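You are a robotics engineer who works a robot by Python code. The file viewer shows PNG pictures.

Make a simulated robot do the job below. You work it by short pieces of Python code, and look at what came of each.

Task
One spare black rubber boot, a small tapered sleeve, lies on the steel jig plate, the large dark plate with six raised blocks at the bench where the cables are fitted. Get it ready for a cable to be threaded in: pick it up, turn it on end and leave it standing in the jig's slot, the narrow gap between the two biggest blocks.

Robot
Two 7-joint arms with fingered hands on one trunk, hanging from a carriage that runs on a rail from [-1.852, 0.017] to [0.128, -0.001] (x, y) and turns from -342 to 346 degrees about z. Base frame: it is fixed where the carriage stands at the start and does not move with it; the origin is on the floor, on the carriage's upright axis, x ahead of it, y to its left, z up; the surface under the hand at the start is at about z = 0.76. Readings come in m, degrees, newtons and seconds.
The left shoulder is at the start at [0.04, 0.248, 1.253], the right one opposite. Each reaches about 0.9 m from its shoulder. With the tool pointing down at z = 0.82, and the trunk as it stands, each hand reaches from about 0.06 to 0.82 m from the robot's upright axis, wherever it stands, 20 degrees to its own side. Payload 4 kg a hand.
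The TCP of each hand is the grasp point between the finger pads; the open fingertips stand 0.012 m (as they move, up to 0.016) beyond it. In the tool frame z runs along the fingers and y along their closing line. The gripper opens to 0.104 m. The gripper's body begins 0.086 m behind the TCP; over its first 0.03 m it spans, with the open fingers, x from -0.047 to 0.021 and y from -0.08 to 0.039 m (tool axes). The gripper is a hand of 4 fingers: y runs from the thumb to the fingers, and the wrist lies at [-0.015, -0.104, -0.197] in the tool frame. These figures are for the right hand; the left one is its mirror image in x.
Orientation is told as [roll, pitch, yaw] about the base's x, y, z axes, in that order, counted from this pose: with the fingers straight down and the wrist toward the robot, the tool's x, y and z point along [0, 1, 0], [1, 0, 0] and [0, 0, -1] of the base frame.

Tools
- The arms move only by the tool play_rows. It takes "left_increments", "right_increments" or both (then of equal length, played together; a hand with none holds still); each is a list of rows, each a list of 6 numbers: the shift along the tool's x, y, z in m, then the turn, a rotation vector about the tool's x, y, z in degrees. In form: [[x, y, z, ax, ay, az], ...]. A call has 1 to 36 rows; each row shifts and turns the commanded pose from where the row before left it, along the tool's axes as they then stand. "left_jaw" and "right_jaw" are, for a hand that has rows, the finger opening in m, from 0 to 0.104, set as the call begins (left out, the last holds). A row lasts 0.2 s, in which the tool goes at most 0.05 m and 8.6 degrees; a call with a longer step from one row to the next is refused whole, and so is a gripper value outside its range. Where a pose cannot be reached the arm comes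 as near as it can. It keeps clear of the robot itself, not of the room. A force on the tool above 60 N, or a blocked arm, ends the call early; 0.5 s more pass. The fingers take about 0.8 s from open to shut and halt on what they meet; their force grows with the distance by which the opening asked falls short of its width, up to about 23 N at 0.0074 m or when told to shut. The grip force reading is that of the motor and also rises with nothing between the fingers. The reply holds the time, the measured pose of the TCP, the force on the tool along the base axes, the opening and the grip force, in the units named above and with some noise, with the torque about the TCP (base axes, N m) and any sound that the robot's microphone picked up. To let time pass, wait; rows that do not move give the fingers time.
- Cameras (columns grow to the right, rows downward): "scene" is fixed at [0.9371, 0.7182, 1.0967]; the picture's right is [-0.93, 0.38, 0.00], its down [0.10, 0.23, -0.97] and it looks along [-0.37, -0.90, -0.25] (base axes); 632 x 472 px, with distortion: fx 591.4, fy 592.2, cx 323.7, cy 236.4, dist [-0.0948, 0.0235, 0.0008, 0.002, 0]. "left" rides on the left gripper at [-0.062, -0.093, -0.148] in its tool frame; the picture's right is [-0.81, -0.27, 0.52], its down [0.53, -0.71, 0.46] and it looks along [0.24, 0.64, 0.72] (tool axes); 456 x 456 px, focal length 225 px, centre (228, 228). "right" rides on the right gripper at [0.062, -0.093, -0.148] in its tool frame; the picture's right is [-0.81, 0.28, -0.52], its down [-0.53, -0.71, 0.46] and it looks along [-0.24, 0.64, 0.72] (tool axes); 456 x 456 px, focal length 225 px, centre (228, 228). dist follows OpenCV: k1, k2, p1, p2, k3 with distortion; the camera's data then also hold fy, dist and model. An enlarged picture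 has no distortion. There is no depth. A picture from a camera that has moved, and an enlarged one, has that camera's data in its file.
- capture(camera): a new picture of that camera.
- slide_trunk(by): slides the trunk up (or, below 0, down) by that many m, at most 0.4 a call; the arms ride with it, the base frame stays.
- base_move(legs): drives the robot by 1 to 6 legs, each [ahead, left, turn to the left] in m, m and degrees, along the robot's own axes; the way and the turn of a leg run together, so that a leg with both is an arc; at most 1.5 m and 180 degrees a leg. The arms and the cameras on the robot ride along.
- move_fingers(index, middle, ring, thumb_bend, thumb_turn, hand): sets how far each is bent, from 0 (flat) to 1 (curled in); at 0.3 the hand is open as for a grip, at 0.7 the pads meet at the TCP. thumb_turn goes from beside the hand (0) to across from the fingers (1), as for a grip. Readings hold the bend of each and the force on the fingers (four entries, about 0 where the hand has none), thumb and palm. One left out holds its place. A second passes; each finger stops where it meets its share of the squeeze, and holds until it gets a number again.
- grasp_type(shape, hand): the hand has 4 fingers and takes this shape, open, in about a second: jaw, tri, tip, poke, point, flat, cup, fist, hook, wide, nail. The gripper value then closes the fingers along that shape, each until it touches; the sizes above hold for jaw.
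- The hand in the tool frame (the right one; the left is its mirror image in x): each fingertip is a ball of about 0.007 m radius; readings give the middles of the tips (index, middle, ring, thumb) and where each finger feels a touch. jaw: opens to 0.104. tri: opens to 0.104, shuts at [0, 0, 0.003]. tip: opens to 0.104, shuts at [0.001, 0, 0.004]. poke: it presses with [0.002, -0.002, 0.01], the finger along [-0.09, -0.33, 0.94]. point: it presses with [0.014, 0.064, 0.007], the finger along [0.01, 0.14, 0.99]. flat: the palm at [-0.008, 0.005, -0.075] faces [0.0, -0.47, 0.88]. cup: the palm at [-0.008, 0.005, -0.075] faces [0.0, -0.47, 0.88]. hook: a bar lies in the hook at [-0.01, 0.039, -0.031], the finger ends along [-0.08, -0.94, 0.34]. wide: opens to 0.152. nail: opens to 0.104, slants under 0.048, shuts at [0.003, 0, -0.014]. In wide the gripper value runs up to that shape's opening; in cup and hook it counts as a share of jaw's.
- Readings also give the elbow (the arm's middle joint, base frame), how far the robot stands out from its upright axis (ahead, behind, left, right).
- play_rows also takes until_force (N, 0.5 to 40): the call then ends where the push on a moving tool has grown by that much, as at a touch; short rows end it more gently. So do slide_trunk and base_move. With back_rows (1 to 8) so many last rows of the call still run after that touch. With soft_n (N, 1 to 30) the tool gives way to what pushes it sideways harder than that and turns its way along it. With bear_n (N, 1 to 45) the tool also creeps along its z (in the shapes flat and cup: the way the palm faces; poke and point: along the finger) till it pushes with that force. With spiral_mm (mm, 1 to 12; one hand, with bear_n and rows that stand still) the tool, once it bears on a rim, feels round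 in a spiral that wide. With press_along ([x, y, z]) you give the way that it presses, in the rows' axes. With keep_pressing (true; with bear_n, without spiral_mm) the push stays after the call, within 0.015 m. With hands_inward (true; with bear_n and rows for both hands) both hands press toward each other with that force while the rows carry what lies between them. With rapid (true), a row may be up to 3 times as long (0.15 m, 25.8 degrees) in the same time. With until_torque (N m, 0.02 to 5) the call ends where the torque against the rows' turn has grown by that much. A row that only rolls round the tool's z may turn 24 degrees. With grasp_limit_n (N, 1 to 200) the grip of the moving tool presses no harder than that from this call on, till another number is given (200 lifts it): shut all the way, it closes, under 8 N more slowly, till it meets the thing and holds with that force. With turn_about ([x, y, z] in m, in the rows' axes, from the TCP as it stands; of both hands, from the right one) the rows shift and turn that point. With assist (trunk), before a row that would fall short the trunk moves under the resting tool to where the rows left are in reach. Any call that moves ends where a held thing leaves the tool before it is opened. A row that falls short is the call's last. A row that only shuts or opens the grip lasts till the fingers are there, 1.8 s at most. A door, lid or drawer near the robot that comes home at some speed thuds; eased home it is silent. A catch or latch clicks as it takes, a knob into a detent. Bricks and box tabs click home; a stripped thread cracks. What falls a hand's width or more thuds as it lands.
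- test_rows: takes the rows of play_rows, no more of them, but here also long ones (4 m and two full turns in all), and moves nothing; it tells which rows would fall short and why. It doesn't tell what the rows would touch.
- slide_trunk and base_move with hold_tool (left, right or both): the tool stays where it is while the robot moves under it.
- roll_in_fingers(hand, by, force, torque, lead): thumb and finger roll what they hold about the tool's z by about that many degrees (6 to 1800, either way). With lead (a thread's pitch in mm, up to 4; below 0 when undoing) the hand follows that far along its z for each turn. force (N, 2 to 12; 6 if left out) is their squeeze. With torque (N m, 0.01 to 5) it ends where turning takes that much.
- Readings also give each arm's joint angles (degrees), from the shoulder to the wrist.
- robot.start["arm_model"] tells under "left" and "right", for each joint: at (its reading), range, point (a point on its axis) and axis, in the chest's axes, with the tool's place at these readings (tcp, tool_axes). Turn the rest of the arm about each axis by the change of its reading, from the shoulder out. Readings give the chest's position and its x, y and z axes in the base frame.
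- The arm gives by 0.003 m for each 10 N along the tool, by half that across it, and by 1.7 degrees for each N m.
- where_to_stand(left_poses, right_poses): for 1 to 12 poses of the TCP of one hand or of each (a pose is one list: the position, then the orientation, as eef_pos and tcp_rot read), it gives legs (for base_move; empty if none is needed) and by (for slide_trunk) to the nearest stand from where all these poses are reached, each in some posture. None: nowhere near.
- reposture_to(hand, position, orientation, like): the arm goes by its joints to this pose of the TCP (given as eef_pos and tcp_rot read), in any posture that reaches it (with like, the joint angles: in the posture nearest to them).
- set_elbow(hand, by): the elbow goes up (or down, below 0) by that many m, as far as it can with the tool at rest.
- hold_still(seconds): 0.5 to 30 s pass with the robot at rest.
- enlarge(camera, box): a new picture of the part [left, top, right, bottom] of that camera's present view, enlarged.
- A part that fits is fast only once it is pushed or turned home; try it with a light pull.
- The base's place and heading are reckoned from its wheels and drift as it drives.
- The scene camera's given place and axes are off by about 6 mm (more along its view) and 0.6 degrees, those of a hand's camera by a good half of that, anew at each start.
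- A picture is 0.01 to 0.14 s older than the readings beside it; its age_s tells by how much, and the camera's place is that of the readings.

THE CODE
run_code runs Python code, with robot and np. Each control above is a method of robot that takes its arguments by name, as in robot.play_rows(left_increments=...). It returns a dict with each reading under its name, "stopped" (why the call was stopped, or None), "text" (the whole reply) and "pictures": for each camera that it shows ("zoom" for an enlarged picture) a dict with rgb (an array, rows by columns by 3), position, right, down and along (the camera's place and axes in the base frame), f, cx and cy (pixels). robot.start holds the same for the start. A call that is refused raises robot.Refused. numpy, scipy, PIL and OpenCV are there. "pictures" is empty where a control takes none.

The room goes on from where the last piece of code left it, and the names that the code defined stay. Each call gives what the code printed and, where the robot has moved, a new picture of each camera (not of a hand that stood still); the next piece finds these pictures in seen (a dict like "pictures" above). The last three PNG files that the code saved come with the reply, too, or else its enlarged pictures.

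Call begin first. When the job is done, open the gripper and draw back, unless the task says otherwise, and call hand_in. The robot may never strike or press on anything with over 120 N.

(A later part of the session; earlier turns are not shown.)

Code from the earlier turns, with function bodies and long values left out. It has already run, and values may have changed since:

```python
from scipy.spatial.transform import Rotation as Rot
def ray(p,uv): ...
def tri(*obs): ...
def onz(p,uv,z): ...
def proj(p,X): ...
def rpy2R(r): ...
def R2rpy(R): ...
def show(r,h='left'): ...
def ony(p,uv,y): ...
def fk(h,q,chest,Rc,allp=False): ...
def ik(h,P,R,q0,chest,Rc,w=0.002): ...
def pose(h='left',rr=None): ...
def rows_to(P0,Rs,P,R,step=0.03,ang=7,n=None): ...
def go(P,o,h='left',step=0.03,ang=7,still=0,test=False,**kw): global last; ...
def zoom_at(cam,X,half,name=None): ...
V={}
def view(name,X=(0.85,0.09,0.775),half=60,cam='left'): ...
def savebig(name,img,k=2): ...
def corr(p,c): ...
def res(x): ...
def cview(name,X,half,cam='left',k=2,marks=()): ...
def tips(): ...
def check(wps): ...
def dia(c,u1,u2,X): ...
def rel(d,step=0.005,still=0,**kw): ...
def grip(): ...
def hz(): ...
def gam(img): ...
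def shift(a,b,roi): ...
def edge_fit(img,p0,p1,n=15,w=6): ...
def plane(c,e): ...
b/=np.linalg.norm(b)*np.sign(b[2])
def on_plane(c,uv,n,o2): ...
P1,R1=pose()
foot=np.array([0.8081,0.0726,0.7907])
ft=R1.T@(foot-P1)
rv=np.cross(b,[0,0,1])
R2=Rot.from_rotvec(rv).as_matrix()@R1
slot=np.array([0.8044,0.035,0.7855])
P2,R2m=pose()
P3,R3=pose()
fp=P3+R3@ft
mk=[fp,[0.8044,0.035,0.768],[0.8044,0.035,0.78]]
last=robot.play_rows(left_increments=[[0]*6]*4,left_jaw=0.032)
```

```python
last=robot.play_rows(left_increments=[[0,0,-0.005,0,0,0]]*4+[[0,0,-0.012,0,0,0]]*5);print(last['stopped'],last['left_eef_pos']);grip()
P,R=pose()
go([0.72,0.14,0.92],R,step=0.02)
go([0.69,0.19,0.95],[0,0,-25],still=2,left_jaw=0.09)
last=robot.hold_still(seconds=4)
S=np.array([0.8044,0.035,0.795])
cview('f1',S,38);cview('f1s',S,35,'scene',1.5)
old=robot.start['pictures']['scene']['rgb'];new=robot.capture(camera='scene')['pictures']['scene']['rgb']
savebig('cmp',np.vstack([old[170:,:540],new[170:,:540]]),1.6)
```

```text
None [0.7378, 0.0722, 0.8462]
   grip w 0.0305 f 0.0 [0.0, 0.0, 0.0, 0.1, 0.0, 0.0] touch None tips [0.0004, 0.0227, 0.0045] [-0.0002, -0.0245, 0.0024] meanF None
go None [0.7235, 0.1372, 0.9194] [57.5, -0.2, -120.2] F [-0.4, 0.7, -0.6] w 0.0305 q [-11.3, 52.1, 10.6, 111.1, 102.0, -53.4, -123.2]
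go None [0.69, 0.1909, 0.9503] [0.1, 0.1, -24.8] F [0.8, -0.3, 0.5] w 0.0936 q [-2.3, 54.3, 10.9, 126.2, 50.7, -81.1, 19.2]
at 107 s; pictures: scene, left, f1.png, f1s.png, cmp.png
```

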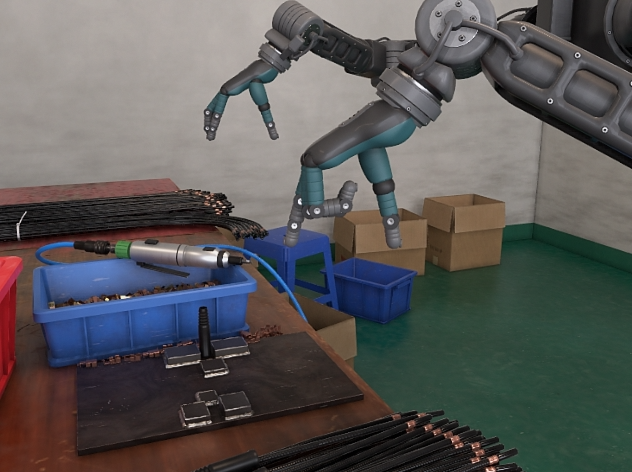

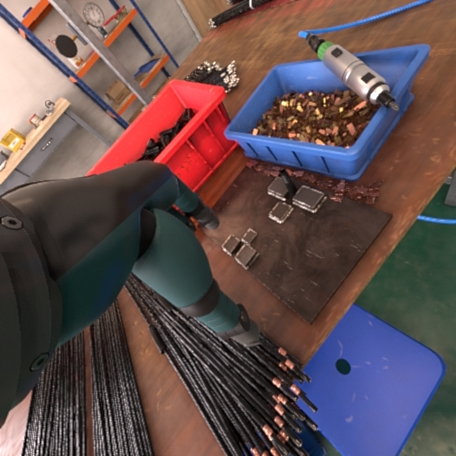

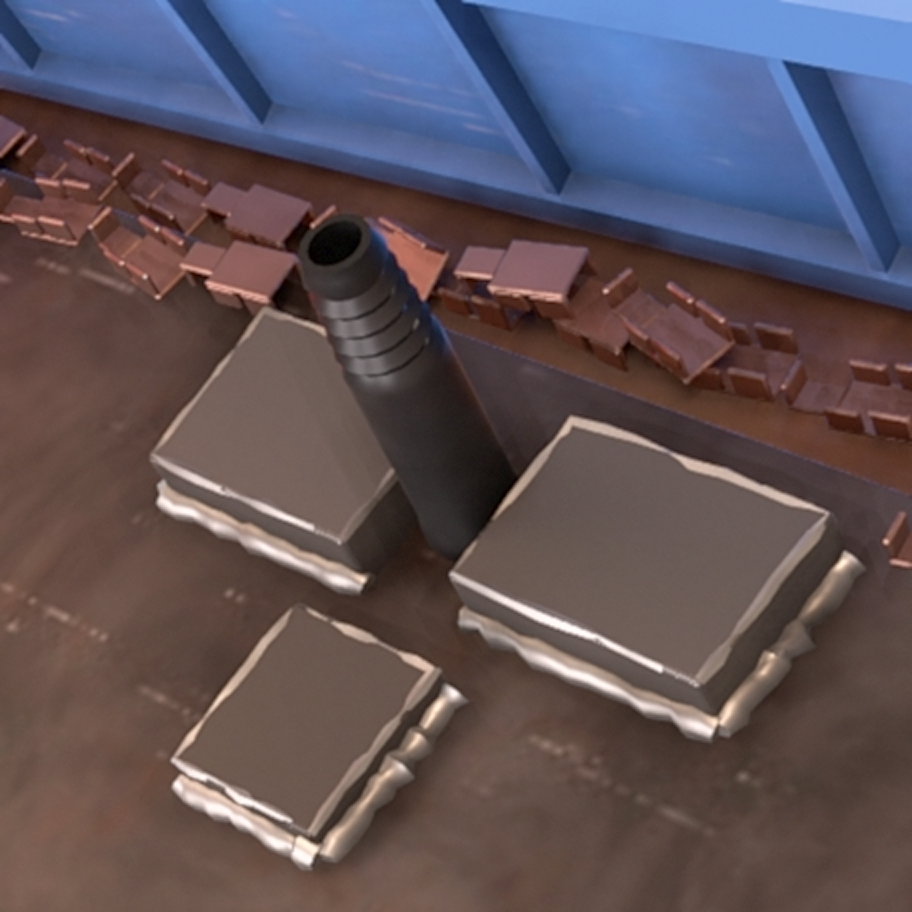

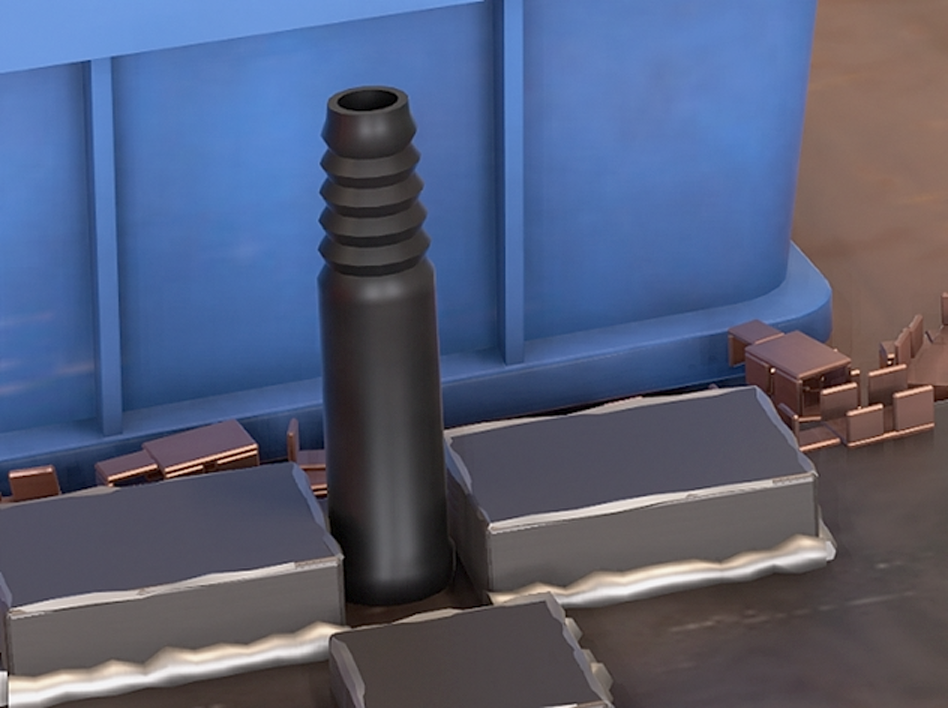

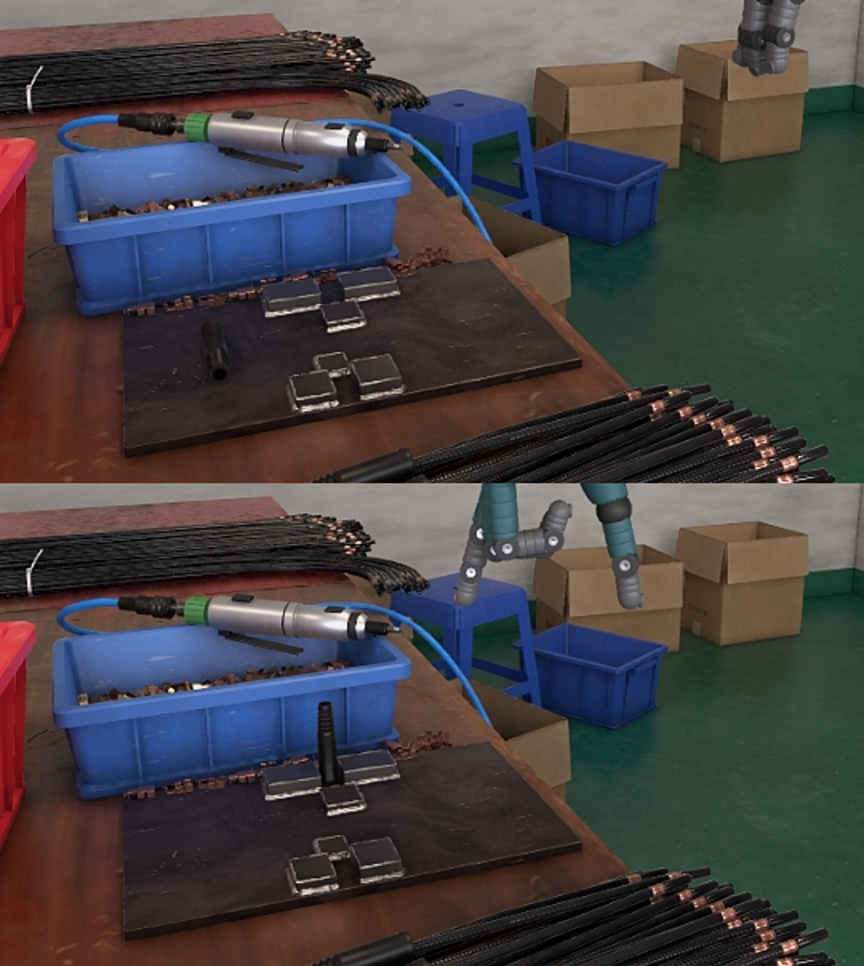

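```python
top=tri((V['f1']['c'],(335/2,241/2)),(V['f1s']['c'],(368/1.5,99/1.5)));print('top',top)
print('foot',onz(V['f1s']['c'],(394/1.5,581/1.5),0.768))
bx=(slice(225,335),slice(20,330))
savebig('cmp2',np.vstack([old[bx],new[bx]]),3)
rn=robot.capture(camera='right')['pictures']['right']
savebig('rn',rn['rgb'],1.5)
import os;print(sorted(os.listdir('.'))[:60])
```

```text
top (array([0.8052, 0.0334, 0.834 ]), array([0.0009, 0.0009]))
foot [0.8045 0.034  0.768 ]
['.link', '.mark', '.new', '.shown', 'cmp.png', 'cmp2.png', 'creep.png', 'f1.png', 'f1s.png', 'g1.png', 'g1s.png', 'g2.png', 'g2s.png', 'g3.png', 'g3s.png', 'g4.png', 'g4s.png', 'g5.png', 'g5s.png', 'h1.png', 'h1s.png', 'k0.png', 'k1.png', 'k1s.png', 'm1.png', 'm1s.png', 'm2.png', 'm2s.png', 'm3.png', 'm3s.png', 'm4.png', 'm4s.png', 'n1.png', 'n1s.png', 'n2.png', 'n2s.png', 'n3.png', 'n3s.png', 'n4.png', 'n4s.png', 'now.json', 'pics', 'printed.txt', 'rn.png', 's3.png', 's5.png', 'v1.png', 'v2.png', 'v3.png', 'v4.png', 'v5.png', 'w1.png', 'w1s.png']
at 107 s; pictures: cmp2.png, rn.png
```

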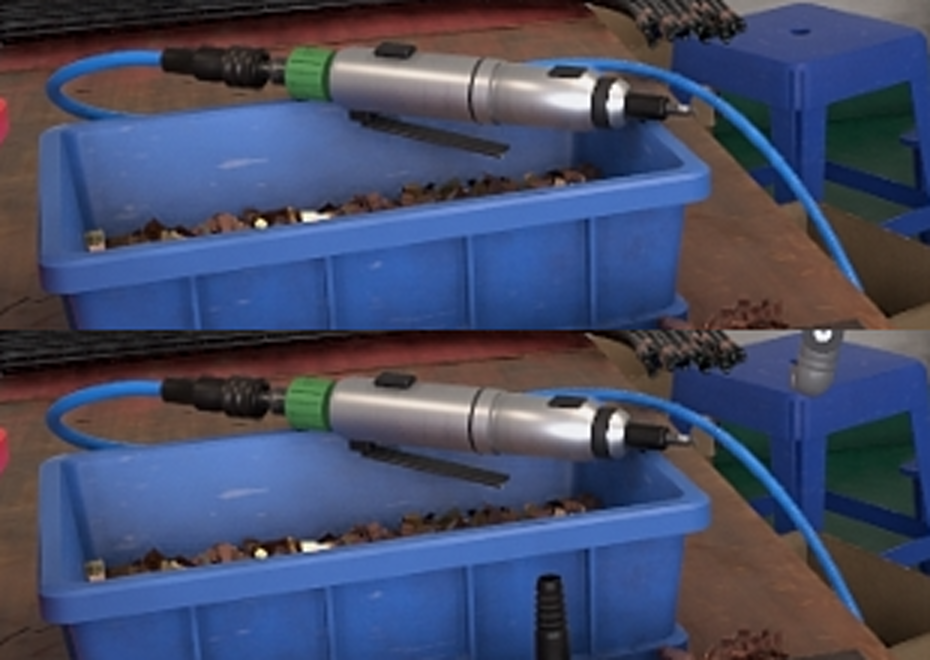

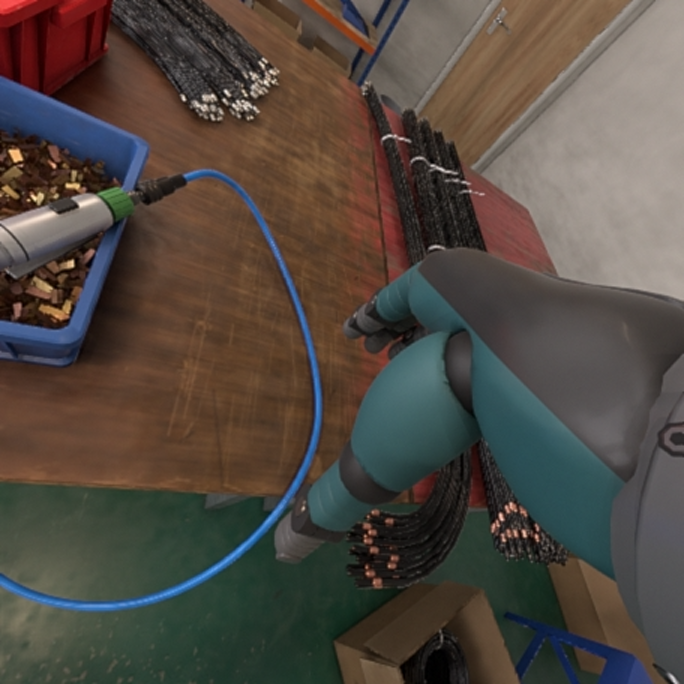

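Request:
hand_in()

```text
Handed in.
```

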